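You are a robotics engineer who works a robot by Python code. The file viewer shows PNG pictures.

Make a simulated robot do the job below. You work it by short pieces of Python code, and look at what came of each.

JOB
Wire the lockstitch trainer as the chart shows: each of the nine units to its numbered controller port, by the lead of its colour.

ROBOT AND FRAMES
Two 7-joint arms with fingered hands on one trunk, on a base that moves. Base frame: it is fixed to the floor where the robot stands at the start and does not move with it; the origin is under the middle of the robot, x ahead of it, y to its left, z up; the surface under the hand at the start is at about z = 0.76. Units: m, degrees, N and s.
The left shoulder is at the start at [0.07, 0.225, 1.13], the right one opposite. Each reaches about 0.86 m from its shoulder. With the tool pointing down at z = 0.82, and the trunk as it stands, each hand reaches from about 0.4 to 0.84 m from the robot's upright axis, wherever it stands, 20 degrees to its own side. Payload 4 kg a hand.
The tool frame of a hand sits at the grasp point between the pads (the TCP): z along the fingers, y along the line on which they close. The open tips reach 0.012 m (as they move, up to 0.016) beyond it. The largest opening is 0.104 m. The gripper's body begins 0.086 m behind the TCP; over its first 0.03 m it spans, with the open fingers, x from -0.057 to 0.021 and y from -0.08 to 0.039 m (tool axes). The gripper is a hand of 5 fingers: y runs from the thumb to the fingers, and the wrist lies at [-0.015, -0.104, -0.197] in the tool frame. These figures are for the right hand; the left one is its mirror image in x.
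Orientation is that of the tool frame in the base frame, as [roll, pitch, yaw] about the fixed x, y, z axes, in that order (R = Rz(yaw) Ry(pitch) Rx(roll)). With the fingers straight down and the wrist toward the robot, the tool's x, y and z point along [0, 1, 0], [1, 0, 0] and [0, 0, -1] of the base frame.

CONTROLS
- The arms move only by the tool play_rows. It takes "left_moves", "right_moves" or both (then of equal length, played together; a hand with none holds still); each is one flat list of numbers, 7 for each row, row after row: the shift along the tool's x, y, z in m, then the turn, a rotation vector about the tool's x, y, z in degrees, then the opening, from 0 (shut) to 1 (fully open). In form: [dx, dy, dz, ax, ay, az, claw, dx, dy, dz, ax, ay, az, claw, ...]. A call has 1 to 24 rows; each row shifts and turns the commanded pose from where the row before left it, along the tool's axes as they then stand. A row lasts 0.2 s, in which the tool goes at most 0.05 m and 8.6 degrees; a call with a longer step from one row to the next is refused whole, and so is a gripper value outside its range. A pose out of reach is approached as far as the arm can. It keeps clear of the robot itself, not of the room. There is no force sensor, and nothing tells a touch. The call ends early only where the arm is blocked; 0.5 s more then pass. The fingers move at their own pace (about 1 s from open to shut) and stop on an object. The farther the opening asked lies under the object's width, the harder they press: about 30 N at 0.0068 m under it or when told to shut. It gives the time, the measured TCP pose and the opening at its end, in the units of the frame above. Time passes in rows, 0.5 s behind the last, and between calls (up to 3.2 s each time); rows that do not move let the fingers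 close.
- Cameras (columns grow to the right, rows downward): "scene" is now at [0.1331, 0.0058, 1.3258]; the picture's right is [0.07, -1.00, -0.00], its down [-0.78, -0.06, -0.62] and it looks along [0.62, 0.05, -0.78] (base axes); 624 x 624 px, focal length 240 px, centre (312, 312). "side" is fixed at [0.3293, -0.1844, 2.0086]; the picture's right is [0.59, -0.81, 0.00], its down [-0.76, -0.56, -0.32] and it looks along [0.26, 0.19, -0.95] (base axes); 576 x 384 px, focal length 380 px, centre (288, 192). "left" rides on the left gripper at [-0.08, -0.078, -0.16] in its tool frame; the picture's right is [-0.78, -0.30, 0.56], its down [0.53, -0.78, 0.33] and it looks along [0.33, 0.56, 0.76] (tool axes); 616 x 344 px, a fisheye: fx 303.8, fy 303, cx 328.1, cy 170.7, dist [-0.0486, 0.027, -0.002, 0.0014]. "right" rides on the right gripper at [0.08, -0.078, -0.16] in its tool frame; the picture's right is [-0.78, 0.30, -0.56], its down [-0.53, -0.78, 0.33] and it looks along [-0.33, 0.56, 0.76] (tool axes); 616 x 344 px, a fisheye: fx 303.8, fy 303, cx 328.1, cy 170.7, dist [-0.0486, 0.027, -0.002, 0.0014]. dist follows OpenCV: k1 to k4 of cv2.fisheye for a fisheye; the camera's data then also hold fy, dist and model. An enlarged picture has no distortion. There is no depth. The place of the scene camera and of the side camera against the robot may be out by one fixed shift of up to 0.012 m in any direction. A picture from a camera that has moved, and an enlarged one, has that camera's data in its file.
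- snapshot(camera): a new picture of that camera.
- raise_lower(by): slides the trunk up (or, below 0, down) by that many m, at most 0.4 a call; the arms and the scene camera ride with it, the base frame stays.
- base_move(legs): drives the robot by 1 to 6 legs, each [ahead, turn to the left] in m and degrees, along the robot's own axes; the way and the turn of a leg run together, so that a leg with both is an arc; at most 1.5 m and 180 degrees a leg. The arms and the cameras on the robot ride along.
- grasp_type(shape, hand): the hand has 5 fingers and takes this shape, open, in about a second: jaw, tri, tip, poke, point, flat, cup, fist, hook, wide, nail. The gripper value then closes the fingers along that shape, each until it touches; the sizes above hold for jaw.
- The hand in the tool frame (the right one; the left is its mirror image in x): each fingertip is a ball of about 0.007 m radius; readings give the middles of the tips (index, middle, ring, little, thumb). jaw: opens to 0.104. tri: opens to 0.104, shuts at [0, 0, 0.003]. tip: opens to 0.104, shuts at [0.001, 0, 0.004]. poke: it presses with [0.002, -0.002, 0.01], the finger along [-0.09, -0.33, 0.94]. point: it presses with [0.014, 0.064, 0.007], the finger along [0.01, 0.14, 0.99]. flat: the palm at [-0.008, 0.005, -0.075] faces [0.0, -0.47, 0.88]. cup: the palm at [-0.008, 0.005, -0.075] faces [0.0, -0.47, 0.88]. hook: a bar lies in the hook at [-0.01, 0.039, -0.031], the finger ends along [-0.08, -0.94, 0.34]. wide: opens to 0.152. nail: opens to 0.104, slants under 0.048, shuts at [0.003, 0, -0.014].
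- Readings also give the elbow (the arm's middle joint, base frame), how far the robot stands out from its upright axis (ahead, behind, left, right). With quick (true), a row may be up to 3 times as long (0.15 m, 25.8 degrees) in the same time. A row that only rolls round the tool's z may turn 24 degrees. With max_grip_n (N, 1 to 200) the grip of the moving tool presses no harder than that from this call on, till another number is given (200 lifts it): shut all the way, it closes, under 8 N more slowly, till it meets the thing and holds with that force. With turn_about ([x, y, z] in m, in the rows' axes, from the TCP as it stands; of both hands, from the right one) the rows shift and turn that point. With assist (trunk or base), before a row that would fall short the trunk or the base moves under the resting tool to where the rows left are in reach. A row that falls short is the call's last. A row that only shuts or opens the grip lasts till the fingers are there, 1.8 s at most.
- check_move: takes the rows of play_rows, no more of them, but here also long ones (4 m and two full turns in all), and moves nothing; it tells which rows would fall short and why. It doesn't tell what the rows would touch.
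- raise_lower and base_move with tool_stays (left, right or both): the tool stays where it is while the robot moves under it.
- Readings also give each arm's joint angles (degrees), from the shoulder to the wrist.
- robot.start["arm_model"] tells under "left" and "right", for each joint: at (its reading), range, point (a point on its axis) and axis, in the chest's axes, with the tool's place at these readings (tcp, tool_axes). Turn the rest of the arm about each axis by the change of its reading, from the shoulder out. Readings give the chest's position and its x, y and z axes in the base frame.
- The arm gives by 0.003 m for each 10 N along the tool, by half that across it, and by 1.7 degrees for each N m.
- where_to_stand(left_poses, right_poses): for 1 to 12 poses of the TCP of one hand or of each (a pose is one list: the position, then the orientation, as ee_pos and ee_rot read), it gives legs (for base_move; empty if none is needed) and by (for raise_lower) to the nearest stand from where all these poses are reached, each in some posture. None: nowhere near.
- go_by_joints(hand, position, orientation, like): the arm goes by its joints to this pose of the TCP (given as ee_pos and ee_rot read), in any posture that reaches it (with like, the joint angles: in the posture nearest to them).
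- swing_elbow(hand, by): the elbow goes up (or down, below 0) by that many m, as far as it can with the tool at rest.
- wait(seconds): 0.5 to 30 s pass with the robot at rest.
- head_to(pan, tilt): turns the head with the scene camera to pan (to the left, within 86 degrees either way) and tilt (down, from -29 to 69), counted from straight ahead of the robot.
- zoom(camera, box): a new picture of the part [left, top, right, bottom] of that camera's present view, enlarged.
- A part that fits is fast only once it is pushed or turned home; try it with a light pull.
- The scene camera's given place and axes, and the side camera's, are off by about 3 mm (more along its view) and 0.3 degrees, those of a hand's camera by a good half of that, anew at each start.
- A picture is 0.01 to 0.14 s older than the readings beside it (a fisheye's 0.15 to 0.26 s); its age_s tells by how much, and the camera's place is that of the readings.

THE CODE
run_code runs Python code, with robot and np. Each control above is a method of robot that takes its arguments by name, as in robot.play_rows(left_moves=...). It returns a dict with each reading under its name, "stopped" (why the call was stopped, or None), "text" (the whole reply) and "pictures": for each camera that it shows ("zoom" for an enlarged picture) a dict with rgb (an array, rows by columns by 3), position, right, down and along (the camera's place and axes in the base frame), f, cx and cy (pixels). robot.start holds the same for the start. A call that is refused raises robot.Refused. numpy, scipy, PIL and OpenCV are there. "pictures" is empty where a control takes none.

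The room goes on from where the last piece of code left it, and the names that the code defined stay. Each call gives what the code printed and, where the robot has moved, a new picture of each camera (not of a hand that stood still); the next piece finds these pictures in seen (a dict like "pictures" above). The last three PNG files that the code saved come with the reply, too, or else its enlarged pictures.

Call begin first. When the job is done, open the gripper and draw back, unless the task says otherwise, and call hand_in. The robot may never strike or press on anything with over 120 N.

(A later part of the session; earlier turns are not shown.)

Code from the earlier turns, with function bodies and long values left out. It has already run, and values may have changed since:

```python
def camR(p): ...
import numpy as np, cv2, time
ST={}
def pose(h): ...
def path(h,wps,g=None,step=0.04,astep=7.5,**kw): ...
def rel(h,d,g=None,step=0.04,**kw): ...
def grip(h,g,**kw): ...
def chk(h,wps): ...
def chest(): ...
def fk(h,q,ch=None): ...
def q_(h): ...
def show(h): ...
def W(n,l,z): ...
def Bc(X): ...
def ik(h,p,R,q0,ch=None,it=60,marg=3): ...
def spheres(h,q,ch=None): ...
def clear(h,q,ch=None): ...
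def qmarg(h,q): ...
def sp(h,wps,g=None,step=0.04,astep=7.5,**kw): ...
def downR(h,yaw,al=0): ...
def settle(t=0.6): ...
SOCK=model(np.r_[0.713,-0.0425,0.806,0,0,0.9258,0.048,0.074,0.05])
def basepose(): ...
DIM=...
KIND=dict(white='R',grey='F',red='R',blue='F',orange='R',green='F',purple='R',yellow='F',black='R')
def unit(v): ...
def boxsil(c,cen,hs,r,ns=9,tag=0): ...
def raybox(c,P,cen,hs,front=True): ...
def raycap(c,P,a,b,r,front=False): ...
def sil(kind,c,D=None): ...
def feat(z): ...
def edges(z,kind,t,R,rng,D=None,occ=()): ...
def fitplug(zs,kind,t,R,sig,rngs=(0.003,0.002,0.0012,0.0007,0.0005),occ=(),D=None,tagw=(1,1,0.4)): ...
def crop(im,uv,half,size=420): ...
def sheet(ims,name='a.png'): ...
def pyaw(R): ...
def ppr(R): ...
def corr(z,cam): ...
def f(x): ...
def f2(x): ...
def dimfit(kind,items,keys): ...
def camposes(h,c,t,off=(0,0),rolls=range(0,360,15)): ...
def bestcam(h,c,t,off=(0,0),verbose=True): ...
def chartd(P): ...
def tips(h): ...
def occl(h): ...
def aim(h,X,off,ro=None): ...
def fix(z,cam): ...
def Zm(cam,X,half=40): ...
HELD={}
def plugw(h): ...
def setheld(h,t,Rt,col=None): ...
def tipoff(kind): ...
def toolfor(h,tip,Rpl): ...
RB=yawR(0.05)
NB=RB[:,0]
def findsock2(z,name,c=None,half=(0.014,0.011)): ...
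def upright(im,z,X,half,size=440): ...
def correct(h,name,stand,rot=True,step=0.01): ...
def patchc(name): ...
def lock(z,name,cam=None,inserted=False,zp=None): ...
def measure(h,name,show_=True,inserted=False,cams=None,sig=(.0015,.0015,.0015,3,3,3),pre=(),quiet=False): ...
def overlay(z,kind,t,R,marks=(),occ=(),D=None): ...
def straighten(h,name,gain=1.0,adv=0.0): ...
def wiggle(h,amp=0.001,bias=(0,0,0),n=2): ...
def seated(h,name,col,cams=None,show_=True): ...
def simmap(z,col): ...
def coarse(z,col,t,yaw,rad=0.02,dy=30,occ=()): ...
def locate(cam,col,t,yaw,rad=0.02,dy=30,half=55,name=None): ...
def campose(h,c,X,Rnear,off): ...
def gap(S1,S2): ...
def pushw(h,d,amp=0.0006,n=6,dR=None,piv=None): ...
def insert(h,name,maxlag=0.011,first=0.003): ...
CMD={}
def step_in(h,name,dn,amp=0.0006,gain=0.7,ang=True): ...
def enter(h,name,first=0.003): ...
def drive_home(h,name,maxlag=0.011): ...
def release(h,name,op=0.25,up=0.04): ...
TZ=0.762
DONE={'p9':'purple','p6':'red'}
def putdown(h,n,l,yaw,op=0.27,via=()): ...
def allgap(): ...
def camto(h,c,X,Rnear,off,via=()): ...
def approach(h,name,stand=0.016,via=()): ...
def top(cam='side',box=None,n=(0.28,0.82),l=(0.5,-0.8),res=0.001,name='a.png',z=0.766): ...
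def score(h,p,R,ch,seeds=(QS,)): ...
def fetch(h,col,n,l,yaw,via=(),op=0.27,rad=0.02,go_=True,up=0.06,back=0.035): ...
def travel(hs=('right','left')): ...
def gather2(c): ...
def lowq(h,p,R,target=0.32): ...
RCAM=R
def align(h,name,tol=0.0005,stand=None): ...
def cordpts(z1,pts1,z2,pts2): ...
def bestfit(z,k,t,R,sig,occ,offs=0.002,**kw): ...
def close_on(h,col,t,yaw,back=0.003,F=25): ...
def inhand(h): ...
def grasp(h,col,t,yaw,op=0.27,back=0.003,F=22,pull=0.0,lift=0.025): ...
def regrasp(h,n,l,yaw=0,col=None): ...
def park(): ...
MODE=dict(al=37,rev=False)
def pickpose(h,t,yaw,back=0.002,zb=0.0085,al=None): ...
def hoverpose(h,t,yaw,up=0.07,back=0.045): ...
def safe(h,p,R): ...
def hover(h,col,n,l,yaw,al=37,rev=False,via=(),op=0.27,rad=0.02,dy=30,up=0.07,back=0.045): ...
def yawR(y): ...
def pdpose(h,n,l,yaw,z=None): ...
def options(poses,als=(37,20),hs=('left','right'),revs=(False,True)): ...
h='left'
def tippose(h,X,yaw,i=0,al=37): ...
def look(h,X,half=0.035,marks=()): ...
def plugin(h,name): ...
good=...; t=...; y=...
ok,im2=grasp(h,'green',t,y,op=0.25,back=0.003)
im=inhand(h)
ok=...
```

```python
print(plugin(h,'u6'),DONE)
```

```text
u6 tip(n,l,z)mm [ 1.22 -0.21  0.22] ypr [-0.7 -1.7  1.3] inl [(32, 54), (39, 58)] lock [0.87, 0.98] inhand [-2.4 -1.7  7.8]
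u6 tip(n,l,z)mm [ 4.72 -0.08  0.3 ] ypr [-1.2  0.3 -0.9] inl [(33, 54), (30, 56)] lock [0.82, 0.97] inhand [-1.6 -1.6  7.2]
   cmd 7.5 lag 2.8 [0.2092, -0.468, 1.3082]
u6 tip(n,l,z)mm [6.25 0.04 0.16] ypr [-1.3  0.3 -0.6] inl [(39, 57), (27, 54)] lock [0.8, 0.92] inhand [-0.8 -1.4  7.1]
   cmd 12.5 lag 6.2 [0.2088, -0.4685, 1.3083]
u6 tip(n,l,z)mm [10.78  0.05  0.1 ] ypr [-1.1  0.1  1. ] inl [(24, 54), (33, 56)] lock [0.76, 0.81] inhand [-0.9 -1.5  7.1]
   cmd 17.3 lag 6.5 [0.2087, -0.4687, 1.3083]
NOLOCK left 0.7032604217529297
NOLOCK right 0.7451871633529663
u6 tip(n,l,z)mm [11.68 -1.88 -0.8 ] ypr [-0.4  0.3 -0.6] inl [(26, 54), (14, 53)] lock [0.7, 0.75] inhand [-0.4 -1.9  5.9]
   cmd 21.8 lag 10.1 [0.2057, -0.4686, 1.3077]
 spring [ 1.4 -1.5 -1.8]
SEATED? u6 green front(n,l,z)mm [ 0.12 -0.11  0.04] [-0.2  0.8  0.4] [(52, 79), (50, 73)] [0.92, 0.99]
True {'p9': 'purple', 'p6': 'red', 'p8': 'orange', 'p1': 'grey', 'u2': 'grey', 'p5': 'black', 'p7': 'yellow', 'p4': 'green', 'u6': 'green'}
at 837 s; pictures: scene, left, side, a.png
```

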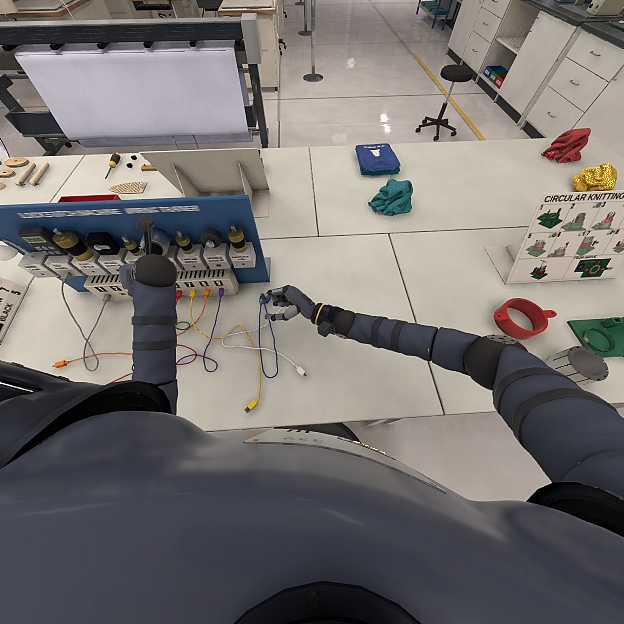

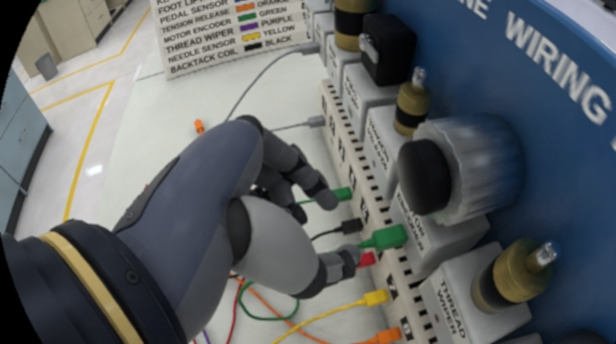

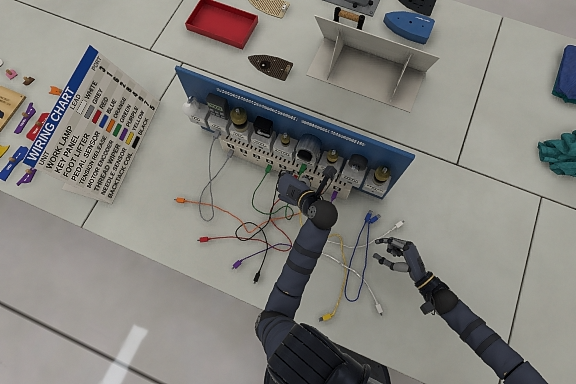

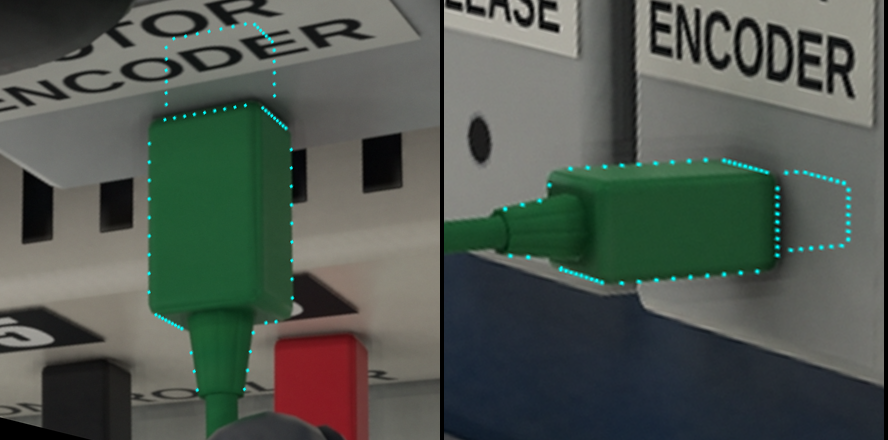

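```python
def drive_home(h,name,maxlag=0.011):
    full=DIM[KIND[HELD[h]['col']]]['pl']; e=HELD[h]['e']
    for i in range(8):
        if e[0]>full-0.0006: break
        dn=min(0.005,maxlag-(CMD[h]-e[0]))
        if dn<0.0005: dn=0
        e0=e[0]; e=step_in(h,name,dn,amp=0.0006 if dn>0.001 else 0.001)
        if HELD[h]['lockq']<0.75 or (dn==0 and e[0]-e0<0.0002): break
    sheet(HELD[h]['ims']); return e[0]>full-0.0006
park()
t,y,im,good=hover(h,'blue',0.688,-0.388,-35,al=37,rad=0.007,dy=15,via=[(W(0.58,-0.12,0.95),downR(h,0,37)),(W(0.56,-0.33,0.88),downR(h,-20,37))]); print(good); show(h)
t2,y2,im2,qq=locate(h,'blue',W(0.688,-0.366,0),-3,rad=0.007,dy=15)
sheet([im,im2]); print((t2-t)@yawR(y)*1000)
```

```text
locate blue score 0.8 [ 0.6846 -0.388   0.7683] [-32.1   0.1  -0.3] [(65, 74)]
True
left pos [0.7142, -0.2042, 0.845] rot [-179.5, 37.3, 158.5] w 0.0298 q [-9.8, 17.4, -13.0, 107.4, -26.5, -62.3, 110.3] elb [0.2596, -0.1489, 0.9959] chest [0.2101, -0.4691, 1.3088]
locate blue score 0.75 [ 0.6848 -0.3672  0.7683] [-4.7  0.1 -0.2] [(61, 66)]
[-10.8928  17.7698  -0.0091]
at 843 s; pictures: scene, right, left, side, a.png
```

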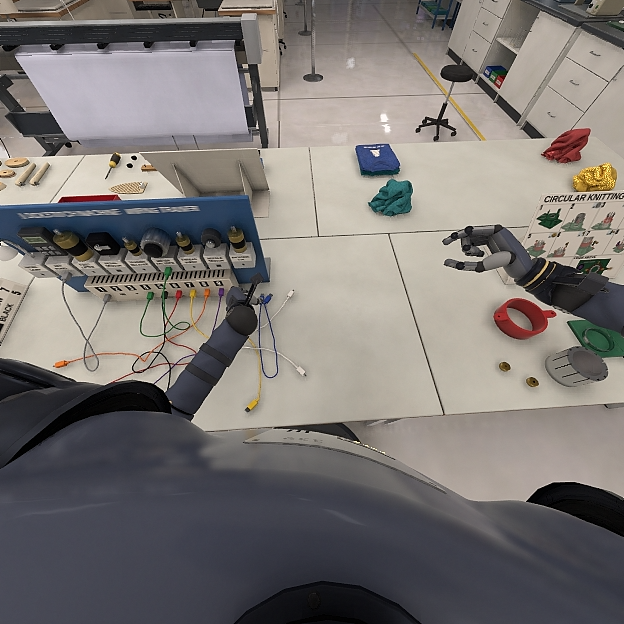

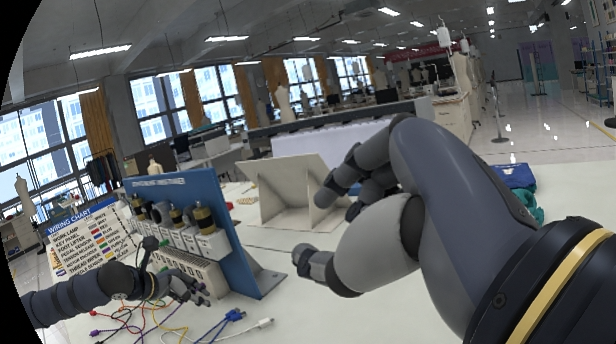

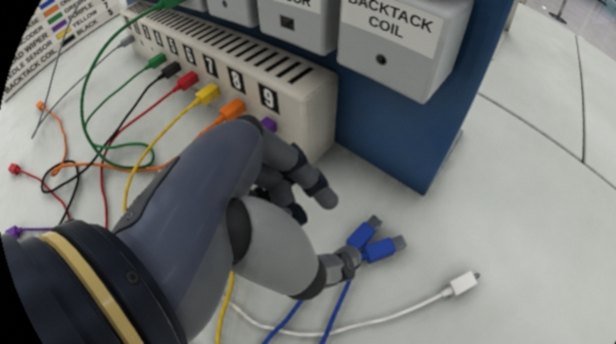

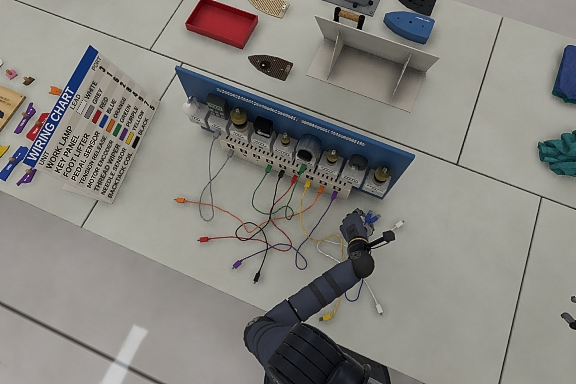

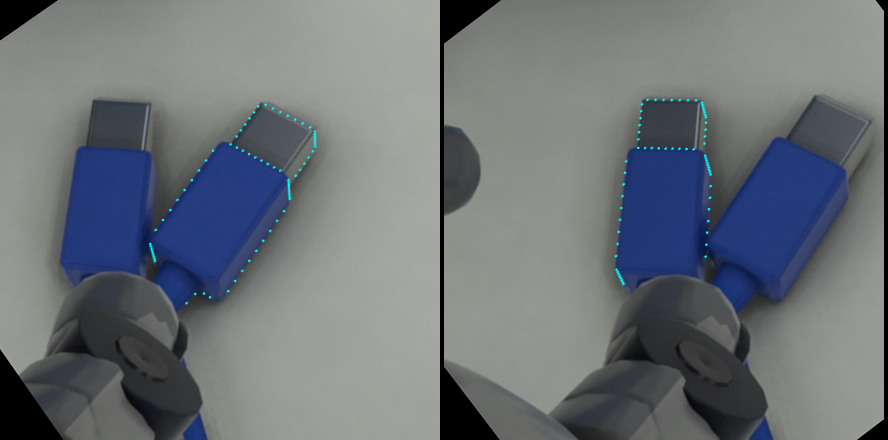

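```python
def nudge(h,t,yaw,d,edge=0.005,fw=0.001):
    Ry=yawR(yaw); G=np.array([t[0],t[1],TZ+0.0158])+edge*Ry[:,1]+fw*Ry[:,0]
    safe(h,*tippose(h,G,yaw))
    sp(h,[tippose(h,G+[0,0,0.035],yaw),tippose(h,G+[0,0,0.008],yaw)],step=0.02); settle()
    z=Zm(h,t,45); ta,Ra,qa=bestfit(z,KIND_,t,Ry,[.002,.002,.0003,1,1,2],occl(h),rngs=(0.002,0.0012,0.0007,0.0005)); print(np.round((ta-t)@Ry*1000,1),qa)
    if qa[0][0]>0.5*qa[0][1]: G[:2]+=(ta-t)[:2]
    sp(h,[tippose(h,G,yaw),tippose(h,G+d,yaw)],step=0.003); rel(h,[0,0,0.02],step=0.01)
KIND_='F'; tBL,yBL=t2.copy(),y2
d=-0.018*yawR(y)[:,1]
nudge(h,t,y,d); b=Bc(t+d)
t,y,im,good=hover(h,'blue',b[0],b[1],y,al=37,rad=0.008,dy=25); print(good,np.round((t-tBL)@yawR(y)*1000,1))
```

```text
[-0.7 -1.2  0. ] [(54, 74)]
locate blue score 0.08 [ 0.6765 -0.3973  0.7682] [-24.5  -0.    0. ] [(15, 76)]
False [  4.8 -30.8  -0.1]
at 850 s; pictures: scene, left, side, a.png
```

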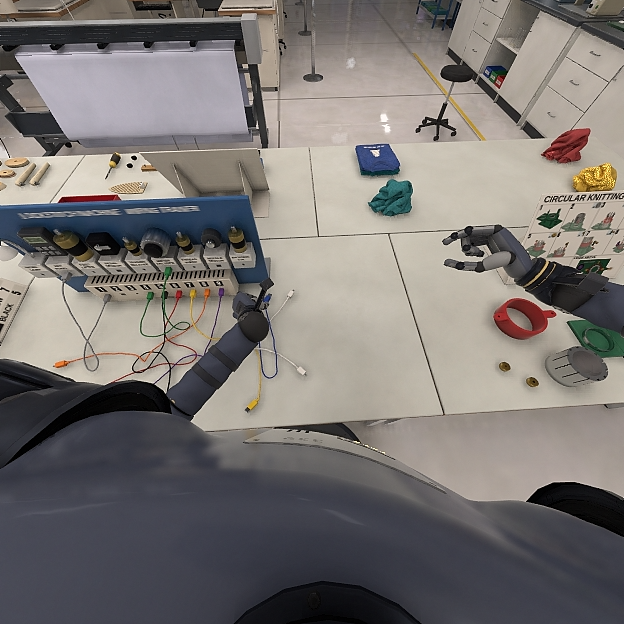

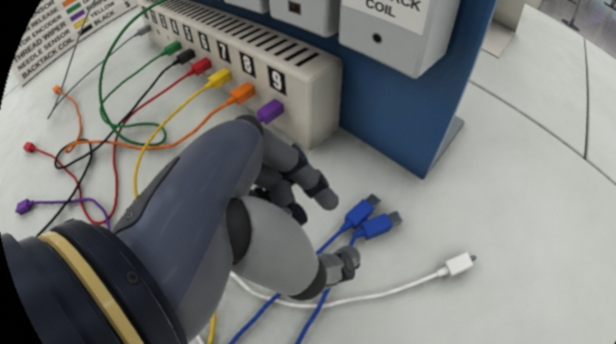

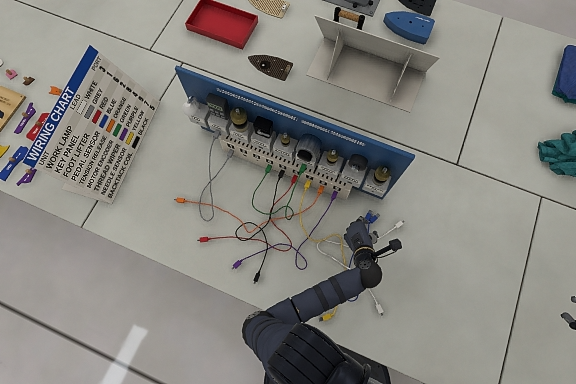

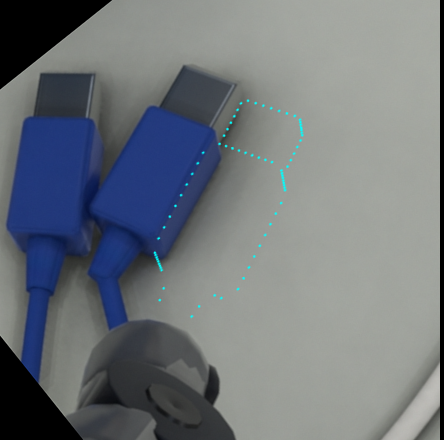

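```python
t,y,im,qq=locate(h,'blue',W(0.6846,-0.388,0),-32,rad=0.004,dy=10)
Ry=yawR(y); G=np.array([t[0],t[1],TZ+0.0145])+0.0085*Ry[:,1]+0.003*Ry[:,0]
sp(h,[tippose(h,G+[0,0,0.035],y),tippose(h,G+[0,0,0.008],y)],step=0.02); settle()
z=Zm(h,t,45); ta,Ra,qa=bestfit(z,'F',t,Ry,[.002,.002,.0003,1,1,2],occl(h),rngs=(0.002,0.0012,0.0007,0.0005)); print(np.round((ta-t)@Ry*1000,1),qa)
G[:2]+=(ta-t)[:2]
sp(h,[tippose(h,G,y),tippose(h,G-0.006*Ry[:,1],y)],step=0.003); settle()
z=Zm(h,t,45); tb,Rb,qa=bestfit(z,'F',ta-0.003*Ry[:,1],Ry,[.003,.003,.0003,1,1,4],occl(h)); print(np.round((tb-ta)@Ry*1000,1),ppr(Rb),qa)
tip=pose(h)[0]+pose(h)[1]@np.array(ST['left_fingertips'][0]); print('tip',np.round((tip-ta)@Ry*1000,1),tip[2]-TZ)
sheet([look(h,G)])
```

```text
locate blue score 0.8 [ 0.6851 -0.3851  0.7683] [-26.3  -0.2   0. ] [(67, 79)]
[ 0.8 -1.5 -0. ] [(58, 68)]
[-1.8 -6.9 -0. ] [-26.7  -0.3  -0.2] [(50, 70)]
tip [4.1 0.5 9.8] 0.016051877495937505
at 854 s; pictures: scene, left, side, a.png
```

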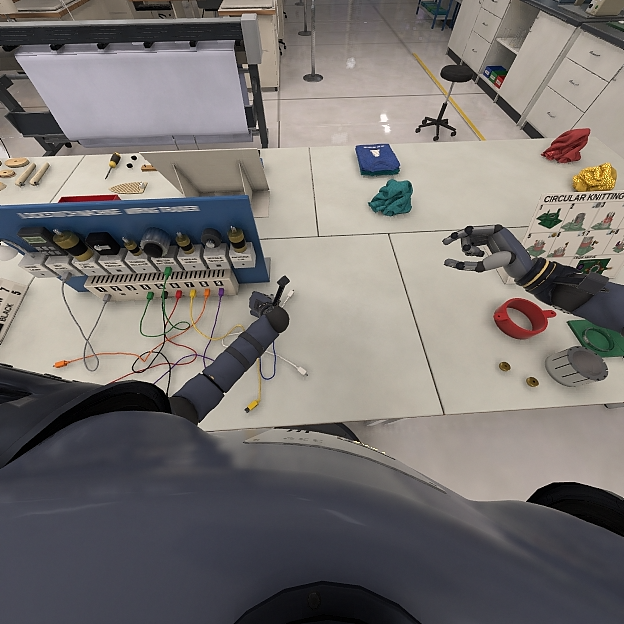

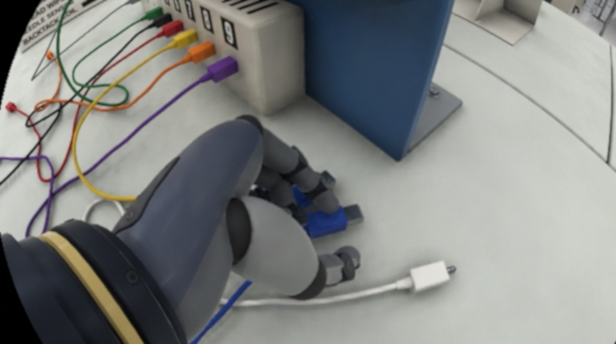

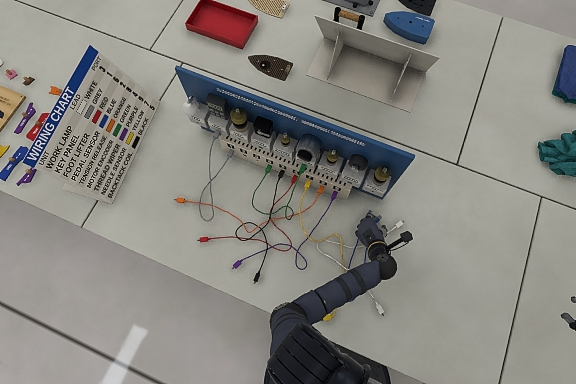

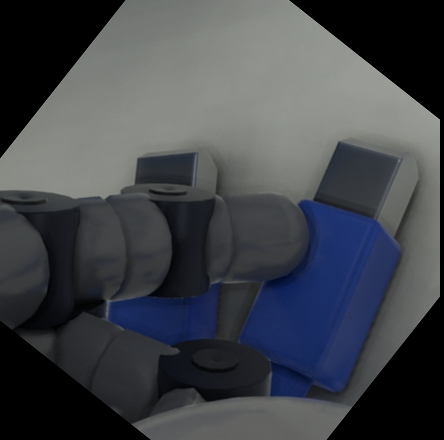

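```python
p,R=pose(h); path(h,[(p-0.005*Ry[:,1]+[0,0,-0.002],R),(p-0.008*Ry[:,1]-0.003*Ry[:,0]+[0,0,-0.007],R)],step=0.002); settle()
z=Zm(h,tb,45); best=None
for o in (0.008,0.012,0.016):
    r_=bestfit(z,'F',tb-o*Ry[:,1],Ry,[.003,.003,.0003,1,1,6],occl(h))
    if best is None or r_[2][0][0]>best[2][0][0]: best=r_
tc,Rc_,qa=best; print(np.round((tc-ta)@Ry*1000,1),ppr(Rc_),qa)
tip=pose(h)[0]+pose(h)[1]@np.array(ST['left_fingertips'][0]); print('tip',np.round((tip-tc)@Rc_*1000,1),tip[2]-TZ)
sheet([upright(overlay(z,'F',tc,Rc_,occ=occl(h)),z,tc,0.035*z['f']/(camR(z)[:,2]@(tc-z['position'])))])
```

```text
[-0.1 -8.7  0. ] [-25.4  -0.2  -0.1] [(59, 74)]
tip [ 3.9  6.9 10.1] 0.01632511327201225
at 857 s; pictures: scene, left, side, a.png
```

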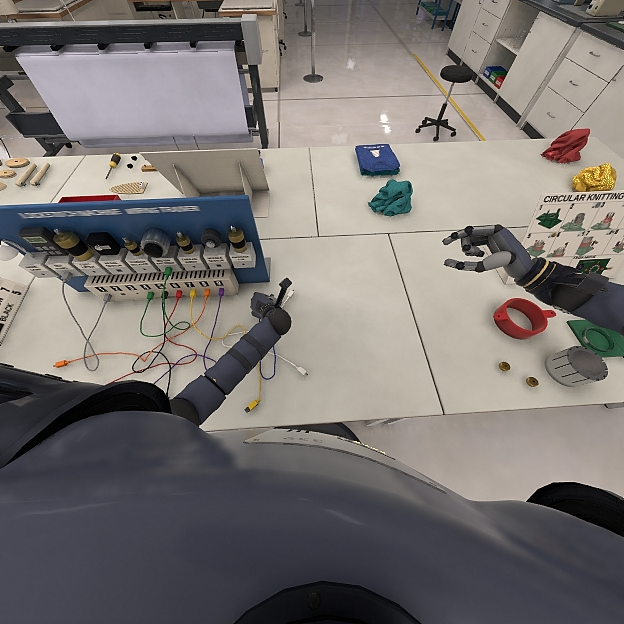

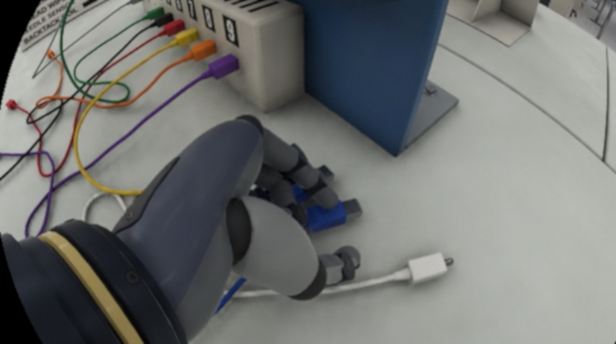

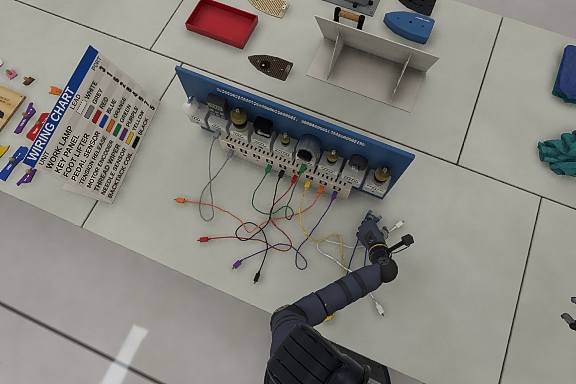

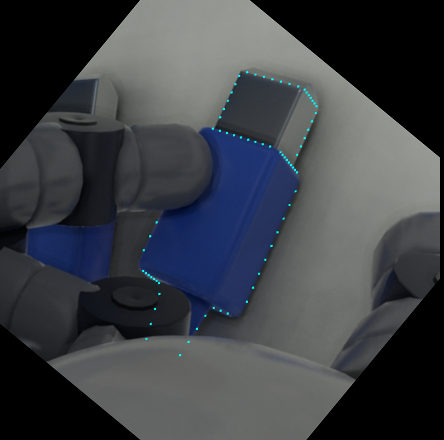

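```python
p,R=pose(h); path(h,[(p+[0,0,0.0055],R),(p-0.012*Ry[:,1]+[0,0,0.0055],R)],step=0.003); settle(0.5); rel(h,[0,0,0.02],step=0.005)
b=Bc(tc-0.012*Ry[:,1])
t,y,im,good=hover(h,'blue',b[0],b[1],-28,al=37,rad=0.016,dy=25); print(good,np.round((t-tBL)@yawR(y)*1000,1))
```

```text
locate blue score 0.94 [ 0.667  -0.411   0.7683] [-32.1  -0.1   0.2] [(68, 76)]
True [  8.1 -46.6  -0. ]
at 861 s; pictures: scene, left, side, a.png
```

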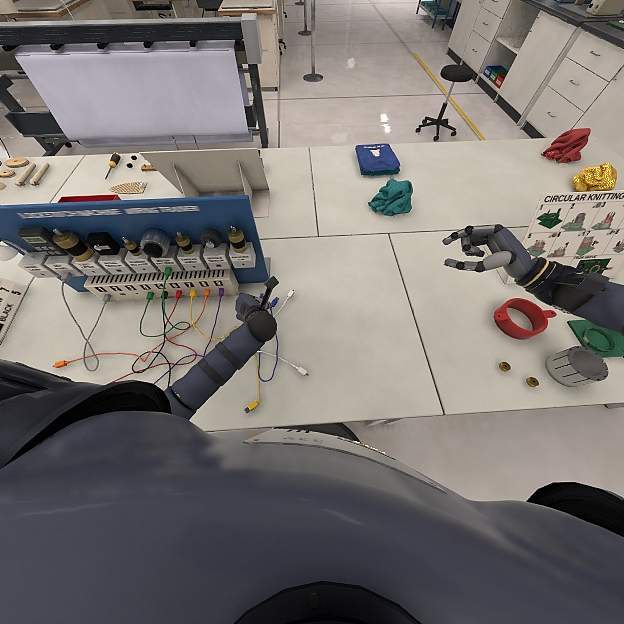

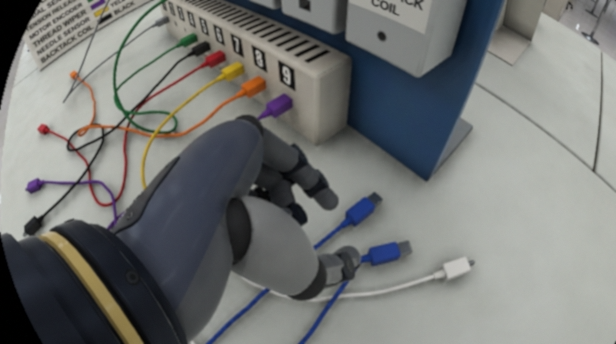

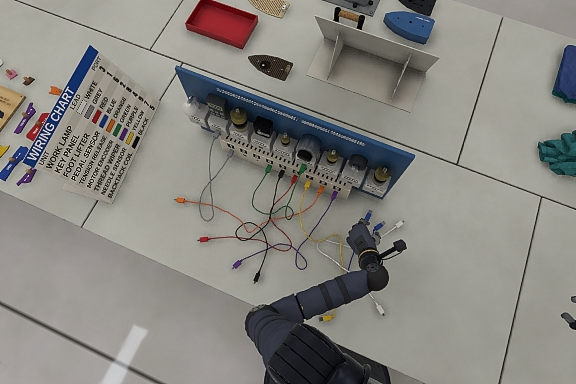

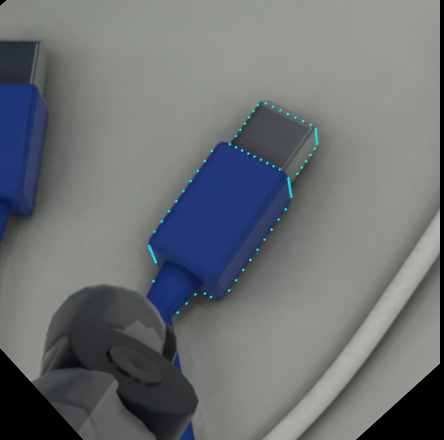

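```python
ok,im2=grasp(h,'blue',t,y,op=0.23,back=0.002); print(ok); sheet([im2],'b.png')
assert ok
via=[pdpose(h,0.62,-0.45,-40,0.86),pdpose(h,0.54,-0.55,-60,0.91),pdpose(h,0.44,-0.62,-80,0.91),pdpose(h,0.355,-0.65,-95,0.88),pdpose(h,0.345,-0.675,-95,0.82)]
print(chk(h,via)[:200])
sp(h,via,step=0.025); settle(); show(h)
im=top('side',n=(0.28,0.80),l=(-0.15,-0.8),res=0.0008,name='a.png')
```

```text
refit [0.2 1.1 0. ] [-32.1  -0.   -0.3] [(43, 52)]
 held w 0.009 inhand [-1.5 -1.9  6.3] [-33.6  -0.7  -0.5] [(43, 56)]
  w1 0.0094 [-0.0015, 0.0107, 0.0043] [-0.0009, -0.0144, 0.0026]
True
every row is in reach
left fingertips at the last pose, as now bent (base frame): [[0.502, -0.575, 0.821], [0.482, -0.533, 0.864], [0.476, -0.516, 0.859], [0.473, -0.504, 0.856], [0.478, -0.579, 0.822
left pos [0.4892, -0.573, 0.8221] rot [179.1, 37.9, 98.8] w 0.0086 q [-7.8, 16.7, -66.4, 108.1, -40.0, -53.2, 105.9] elb [0.2576, -0.1649, 0.9907] chest [0.2102, -0.469, 1.3092]
at 875 s; pictures: scene, left, side, b.png, a.png
```

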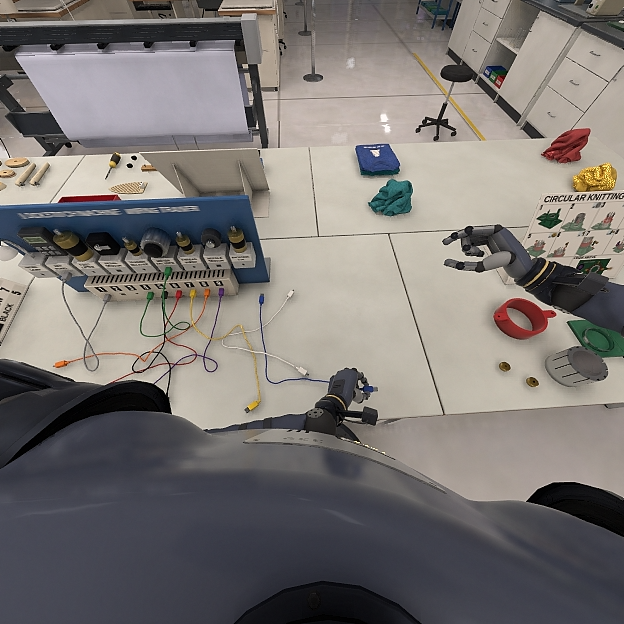

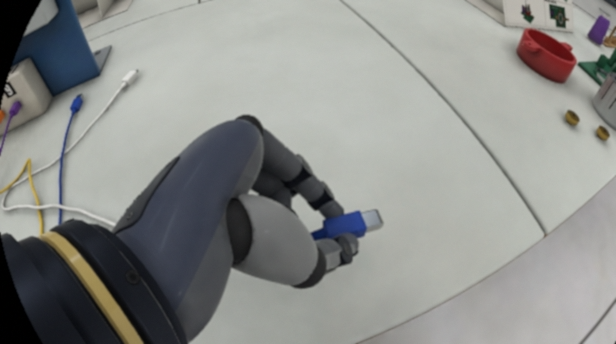

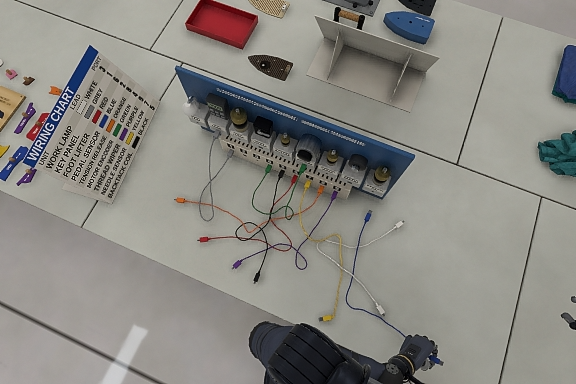

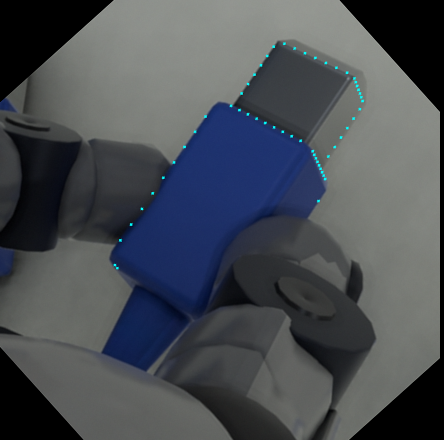

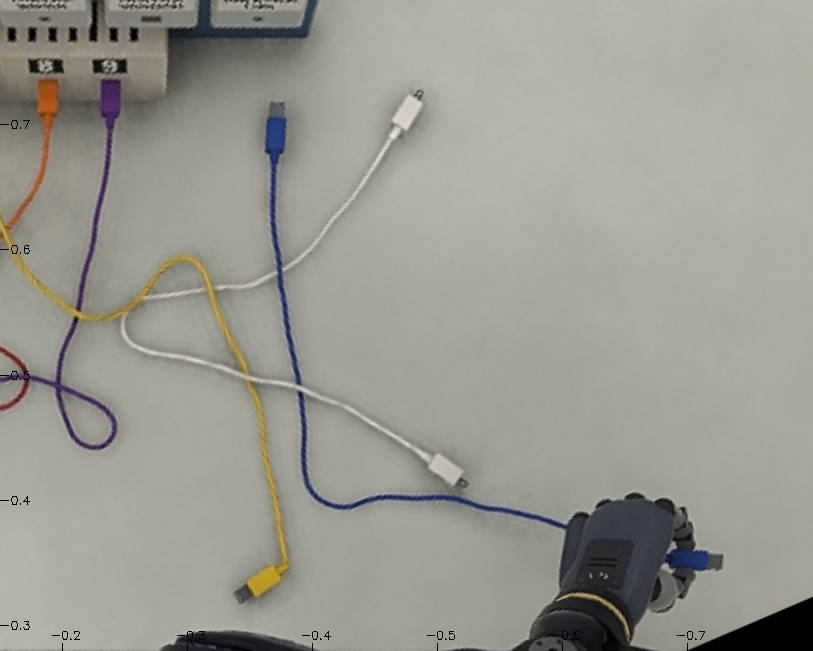

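```python
sp(h,[pdpose(h,0.34,-0.64,-100,0.90),pdpose(h,0.30,-0.62,-105,0.90),pdpose(h,0.30,-0.64,-105,0.83),pdpose(h,0.325,-0.655,-100,0.80)],step=0.025); settle(); show(h)
im=top('side',n=(0.28,0.80),l=(-0.15,-0.8),res=0.0008,name='a.png')
```

```text
left pos [0.4675, -0.5617, 0.8047] rot [179.6, 38.2, 93.9] w 0.0096 q [-8.7, 20.9, -67.0, 107.8, -39.1, -47.1, 105.8] elb [0.2527, -0.1437, 0.9967] chest [0.2083, -0.4674, 1.3075]
at 878 s; pictures: scene, left, side, a.png
```

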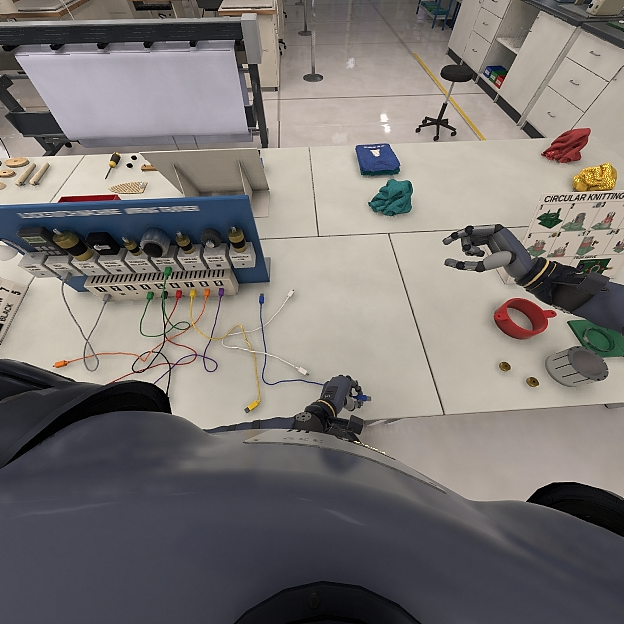

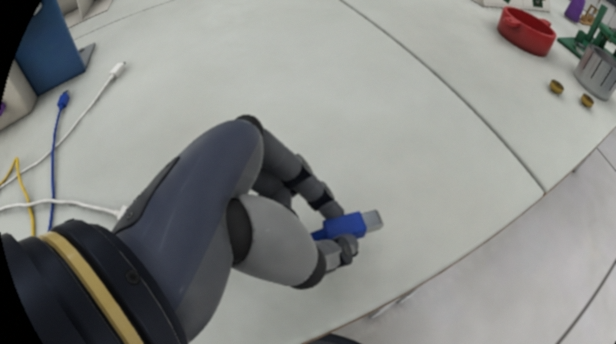

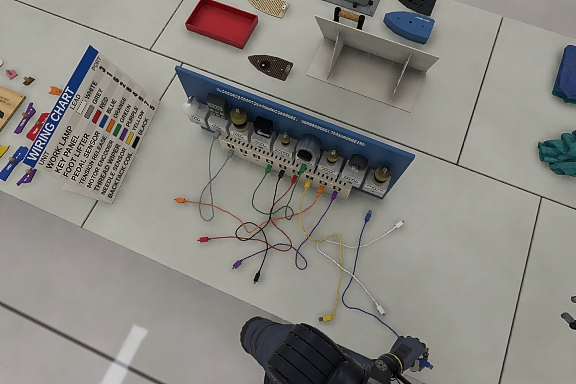

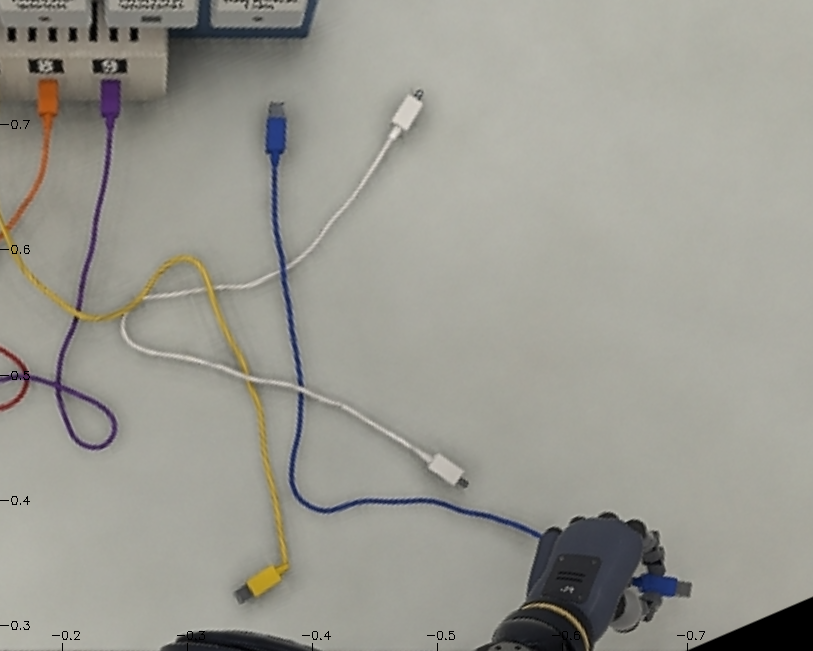

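```python
p,R=pdpose(h,0.33,-0.66,-98); sp(h,[(p+[0,0,0.015],R),(p,R)],step=0.008); grip(h,0.25); rel(h,[0,0,0.05],step=0.02)
t,y,im,good=hover(h,'white',0.422,-0.503,-125,al=37,rad=0.012); print(good); show(h)
```

```text
locate white score 0.42 [ 0.419  -0.4978  0.7683] [-124.9   -0.4    0.3] [(65, 68)]
True
left pos [0.5417, -0.3486, 0.8424] rot [179.9, 36.7, 68.1] w 0.0258 q [26.9, 64.5, -83.4, 114.4, 11.5, -9.5, 82.4] elb [0.3784, 0.0393, 1.1713] chest [0.2082, -0.4673, 1.3078]
at 885 s; pictures: scene, left, side, a.png
```

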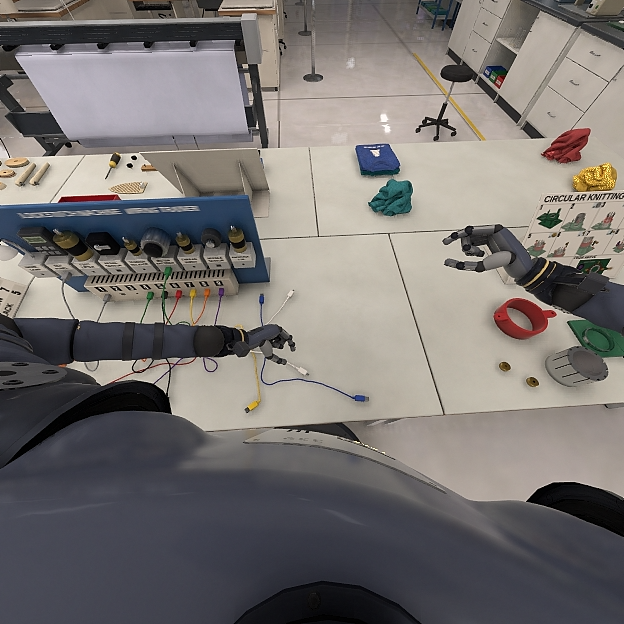

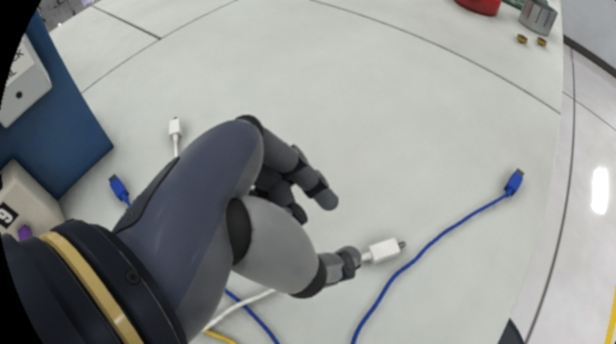

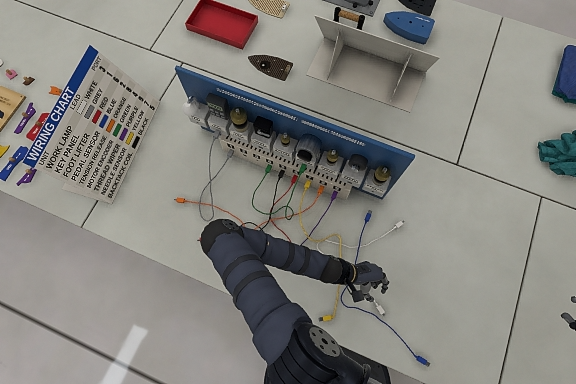

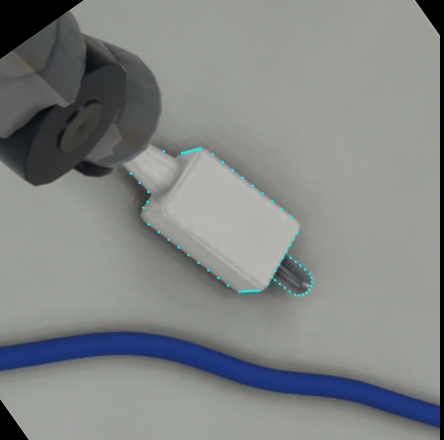

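```python
ok,im2=grasp(h,'white',t,y,op=0.22,back=0.003); print(ok); sheet([im2],'b.png')
assert ok
via=[pdpose(h,0.41,-0.47,-128,0.86),pdpose(h,0.37,-0.40,-135,0.90),pdpose(h,0.335,-0.31,-145,0.88),pdpose(h,0.33,-0.245,-150,0.83)]
print(chk(h,via)[:200])
sp(h,via,step=0.025); settle(); show(h)
im=top('scene',n=(0.28,0.80),l=(-0.05,-0.7),res=0.0008,name='a.png')
```

```text
refit [ 1.5 -1.7  0.1] [-124.7   -0.4   -0.1] [(43, 49)]
 held w 0.012 inhand [-1.8 -1.5  5.8] [-124.    -1.3   -0.4] [(41, 45)]
  w1 0.0132 [-0.0008, 0.0119, 0.0039] [-0.001, -0.0126, 0.0038]
True
every row is in reach
left fingertips at the last pose, as now bent (base frame): [[0.387, -0.173, 0.83], [0.411, -0.132, 0.873], [0.423, -0.118, 0.867], [0.431, -0.11, 0.864], [0.37, -0.155, 0.83]]
left pos [0.381, -0.162, 0.8335] rot [179.5, 38.4, 41.9] w 0.0124 q [54.6, 84.9, -128.6, 102.7, -5.7, 35.3, 75.1] elb [0.3333, 0.0787, 1.2689] chest [0.2093, -0.4683, 1.3063]
at 896 s; pictures: scene, left, side, b.png, a.png
```

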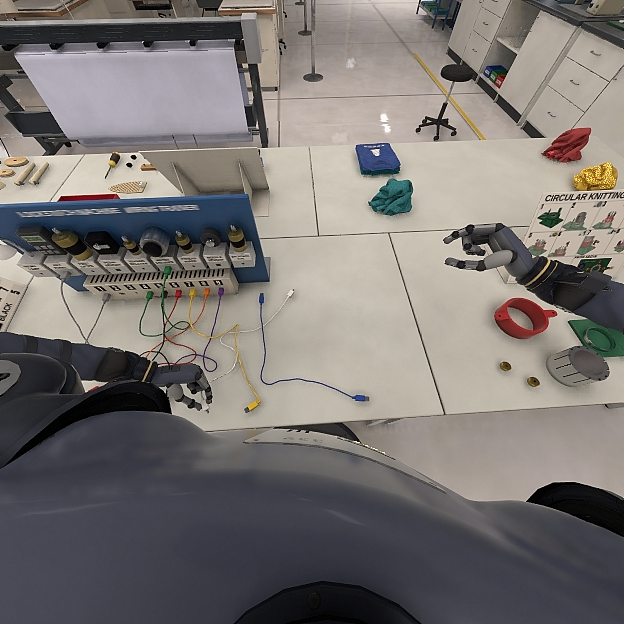

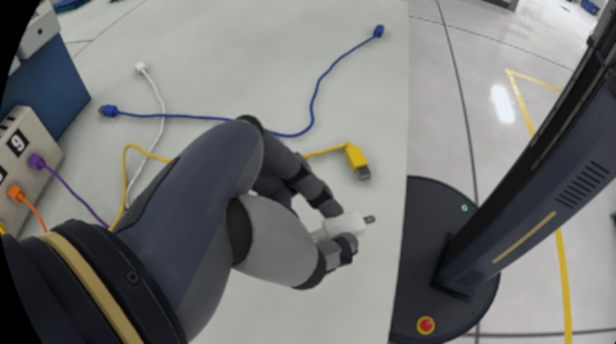

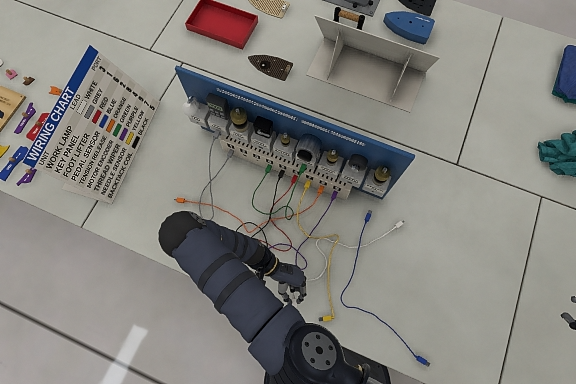

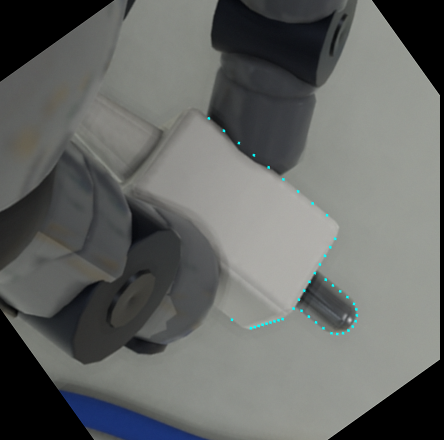

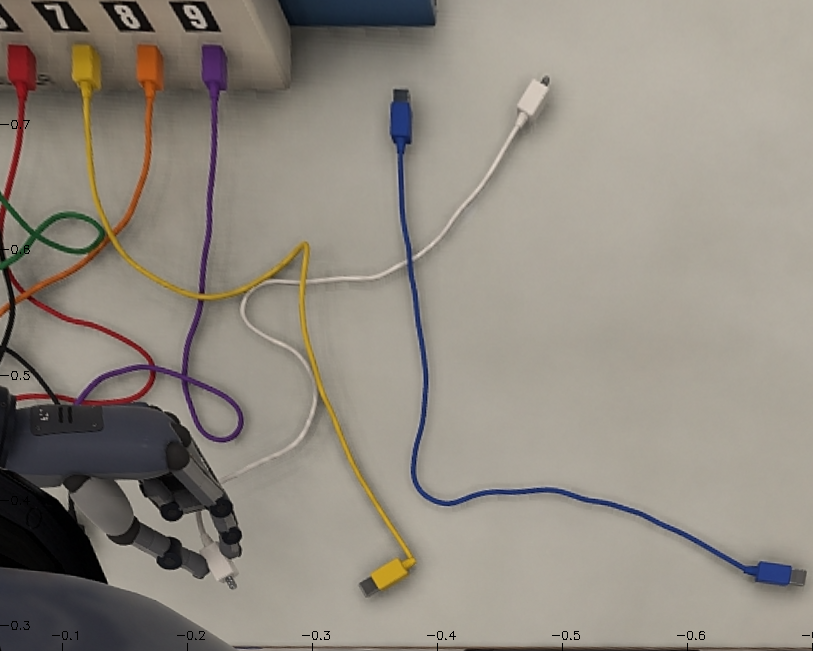

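```python
p,R=pdpose(h,0.345,-0.245,-155); sp(h,[(p+[0,0,0.02],R),(p,R)],step=0.01); grip(h,0.25); rel(h,[0,0,0.06],step=0.02); settle(); show(h)
options([(0.338,-0.358,-240),(0.36,-0.36,-150)],als=(37,20),hs=('left','right'))
im=top('scene',n=(0.28,0.80),l=(-0.05,-0.7),res=0.0008,name='a.png')
```

```text
left pos [0.3966, -0.1581, 0.8305] rot [179.3, 38.8, 36.9] w 0.0277 q [51.9, 82.0, -122.9, 98.8, -12.7, 38.9, 80.9] elb [0.3501, 0.079, 1.2634] chest [0.2086, -0.4681, 1.3095]
left fwd 37  16 b0.13 [63, 29, -131, 88, -62, 60, 100] |  46 b0.24 [17, 67, -82, 98, -33, 23, 104]
left fwd 20  14 b0.15 [67, 39, -133, 101, -71, 45, 95] |  33 b0.27 [25, 70, -96, 111, 3, -2, 59]
left rev 37  32 b0.35 [3, 53, -102, 112, 125, 83, -5] |   4 b0.31 [-33, -19, -16, 99, -72, -92, 168]
left rev 20  23 b0.34 [-43, 35, -37, 119, -52, -61, 125] |   8 b0.26 [-29, -15, -15, 106, -55, -103, 151]
right fwd 37  33 b0.31 [23, 10, -93, 88, 17, -27, 60] | ---
right fwd 20  29 b0.31 [14, 6, -87, 91, 1, -47, 52] | ---
right rev 37 --- |   6 b0.36 [-13, -17, -76, 63, -69, -79, 149]
right rev 20 --- | ---
at 901 s; pictures: scene, left, side, a.png
```

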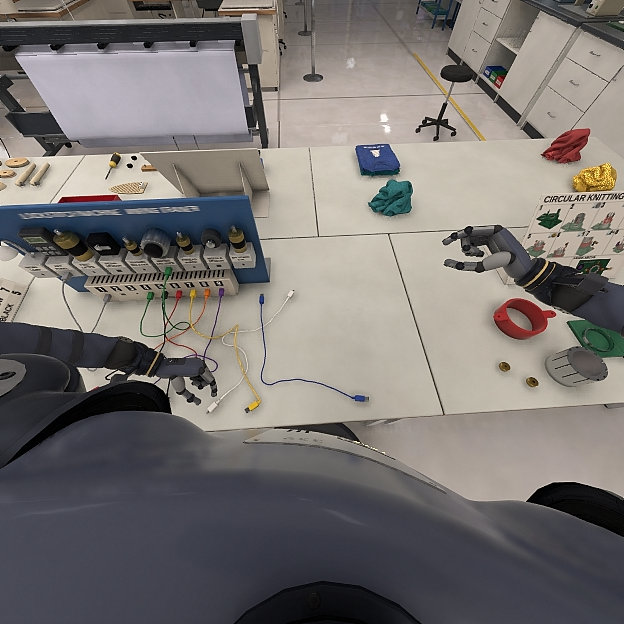

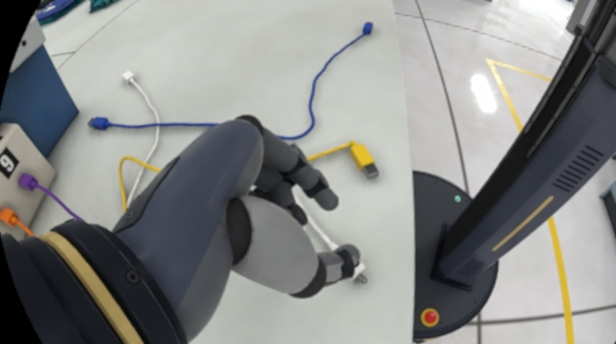

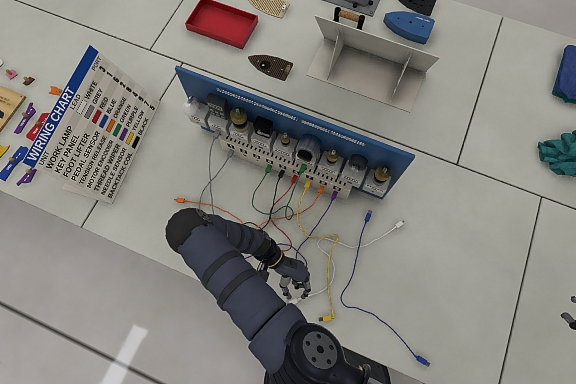

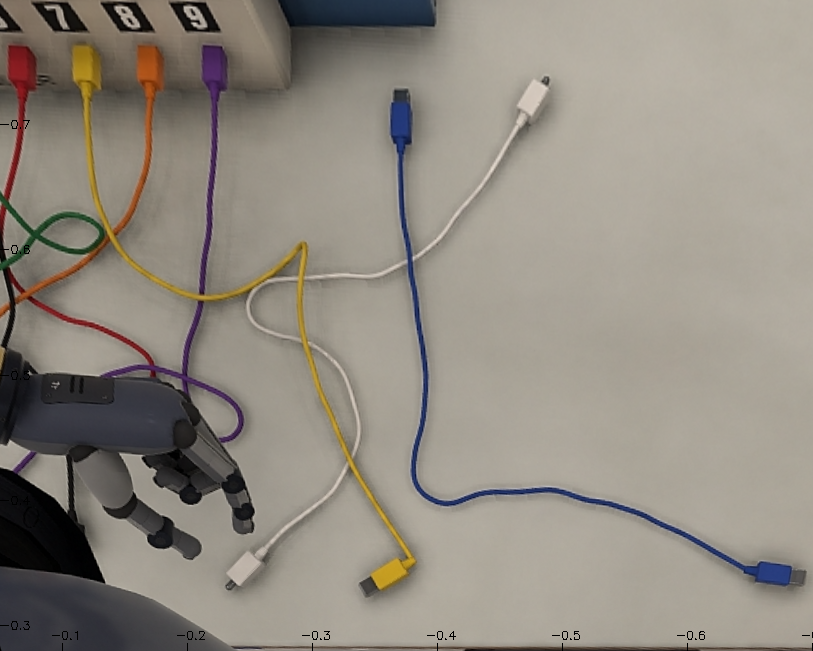

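```python
MODE.update(al=37,rev=False)
p,R=hoverpose(h,W(0.338,-0.358,0),-238); via=[(W(0.39,-0.33,0.85),downR(h,-195,37))]
q=q_(h)
for pp,RR in via+[(p,R),pickpose(h,W(0.338,-0.358,0),-238)]:
    q,ok=ik(h,pp,RR,q); S=spheres(h,q); print(ok,np.round(q),np.round(clear(h,q),3),'elbow/wrist',np.round(Bc(fk(h,q)[2][[3,5]]),2).tolist())
print(chk(h,via+[(p,R),pickpose(h,W(0.338,-0.358,0),-238)])[:300])
```

```text
True [  69.   60. -124.   99.  -46.   52.  106.] [0.654 0.121 0.092] elbow/wrist [[0.46, -0.08, 1.23], [0.54, -0.26, 1.0]]
True [  71.   31. -126.   95.  -59.   65.  107.] [0.771 0.124 0.084] elbow/wrist [[0.53, -0.23, 1.2], [0.52, -0.46, 0.99]]
True [  62.   31. -129.   88.  -62.   60.  100.] [0.745 0.132 0.014] elbow/wrist [[0.51, -0.22, 1.16], [0.5, -0.42, 0.92]]
every row is in reach
left fingertips at the last pose, as now bent (base frame): [[0.397, -0.29, 0.771], [0.442, -0.299, 0.807], [0.456, -0.309, 0.803], [0.466, -0.317, 0.801], [0.427, -0.26, 0.771]]
at 901 s; pictures: scene, side
```

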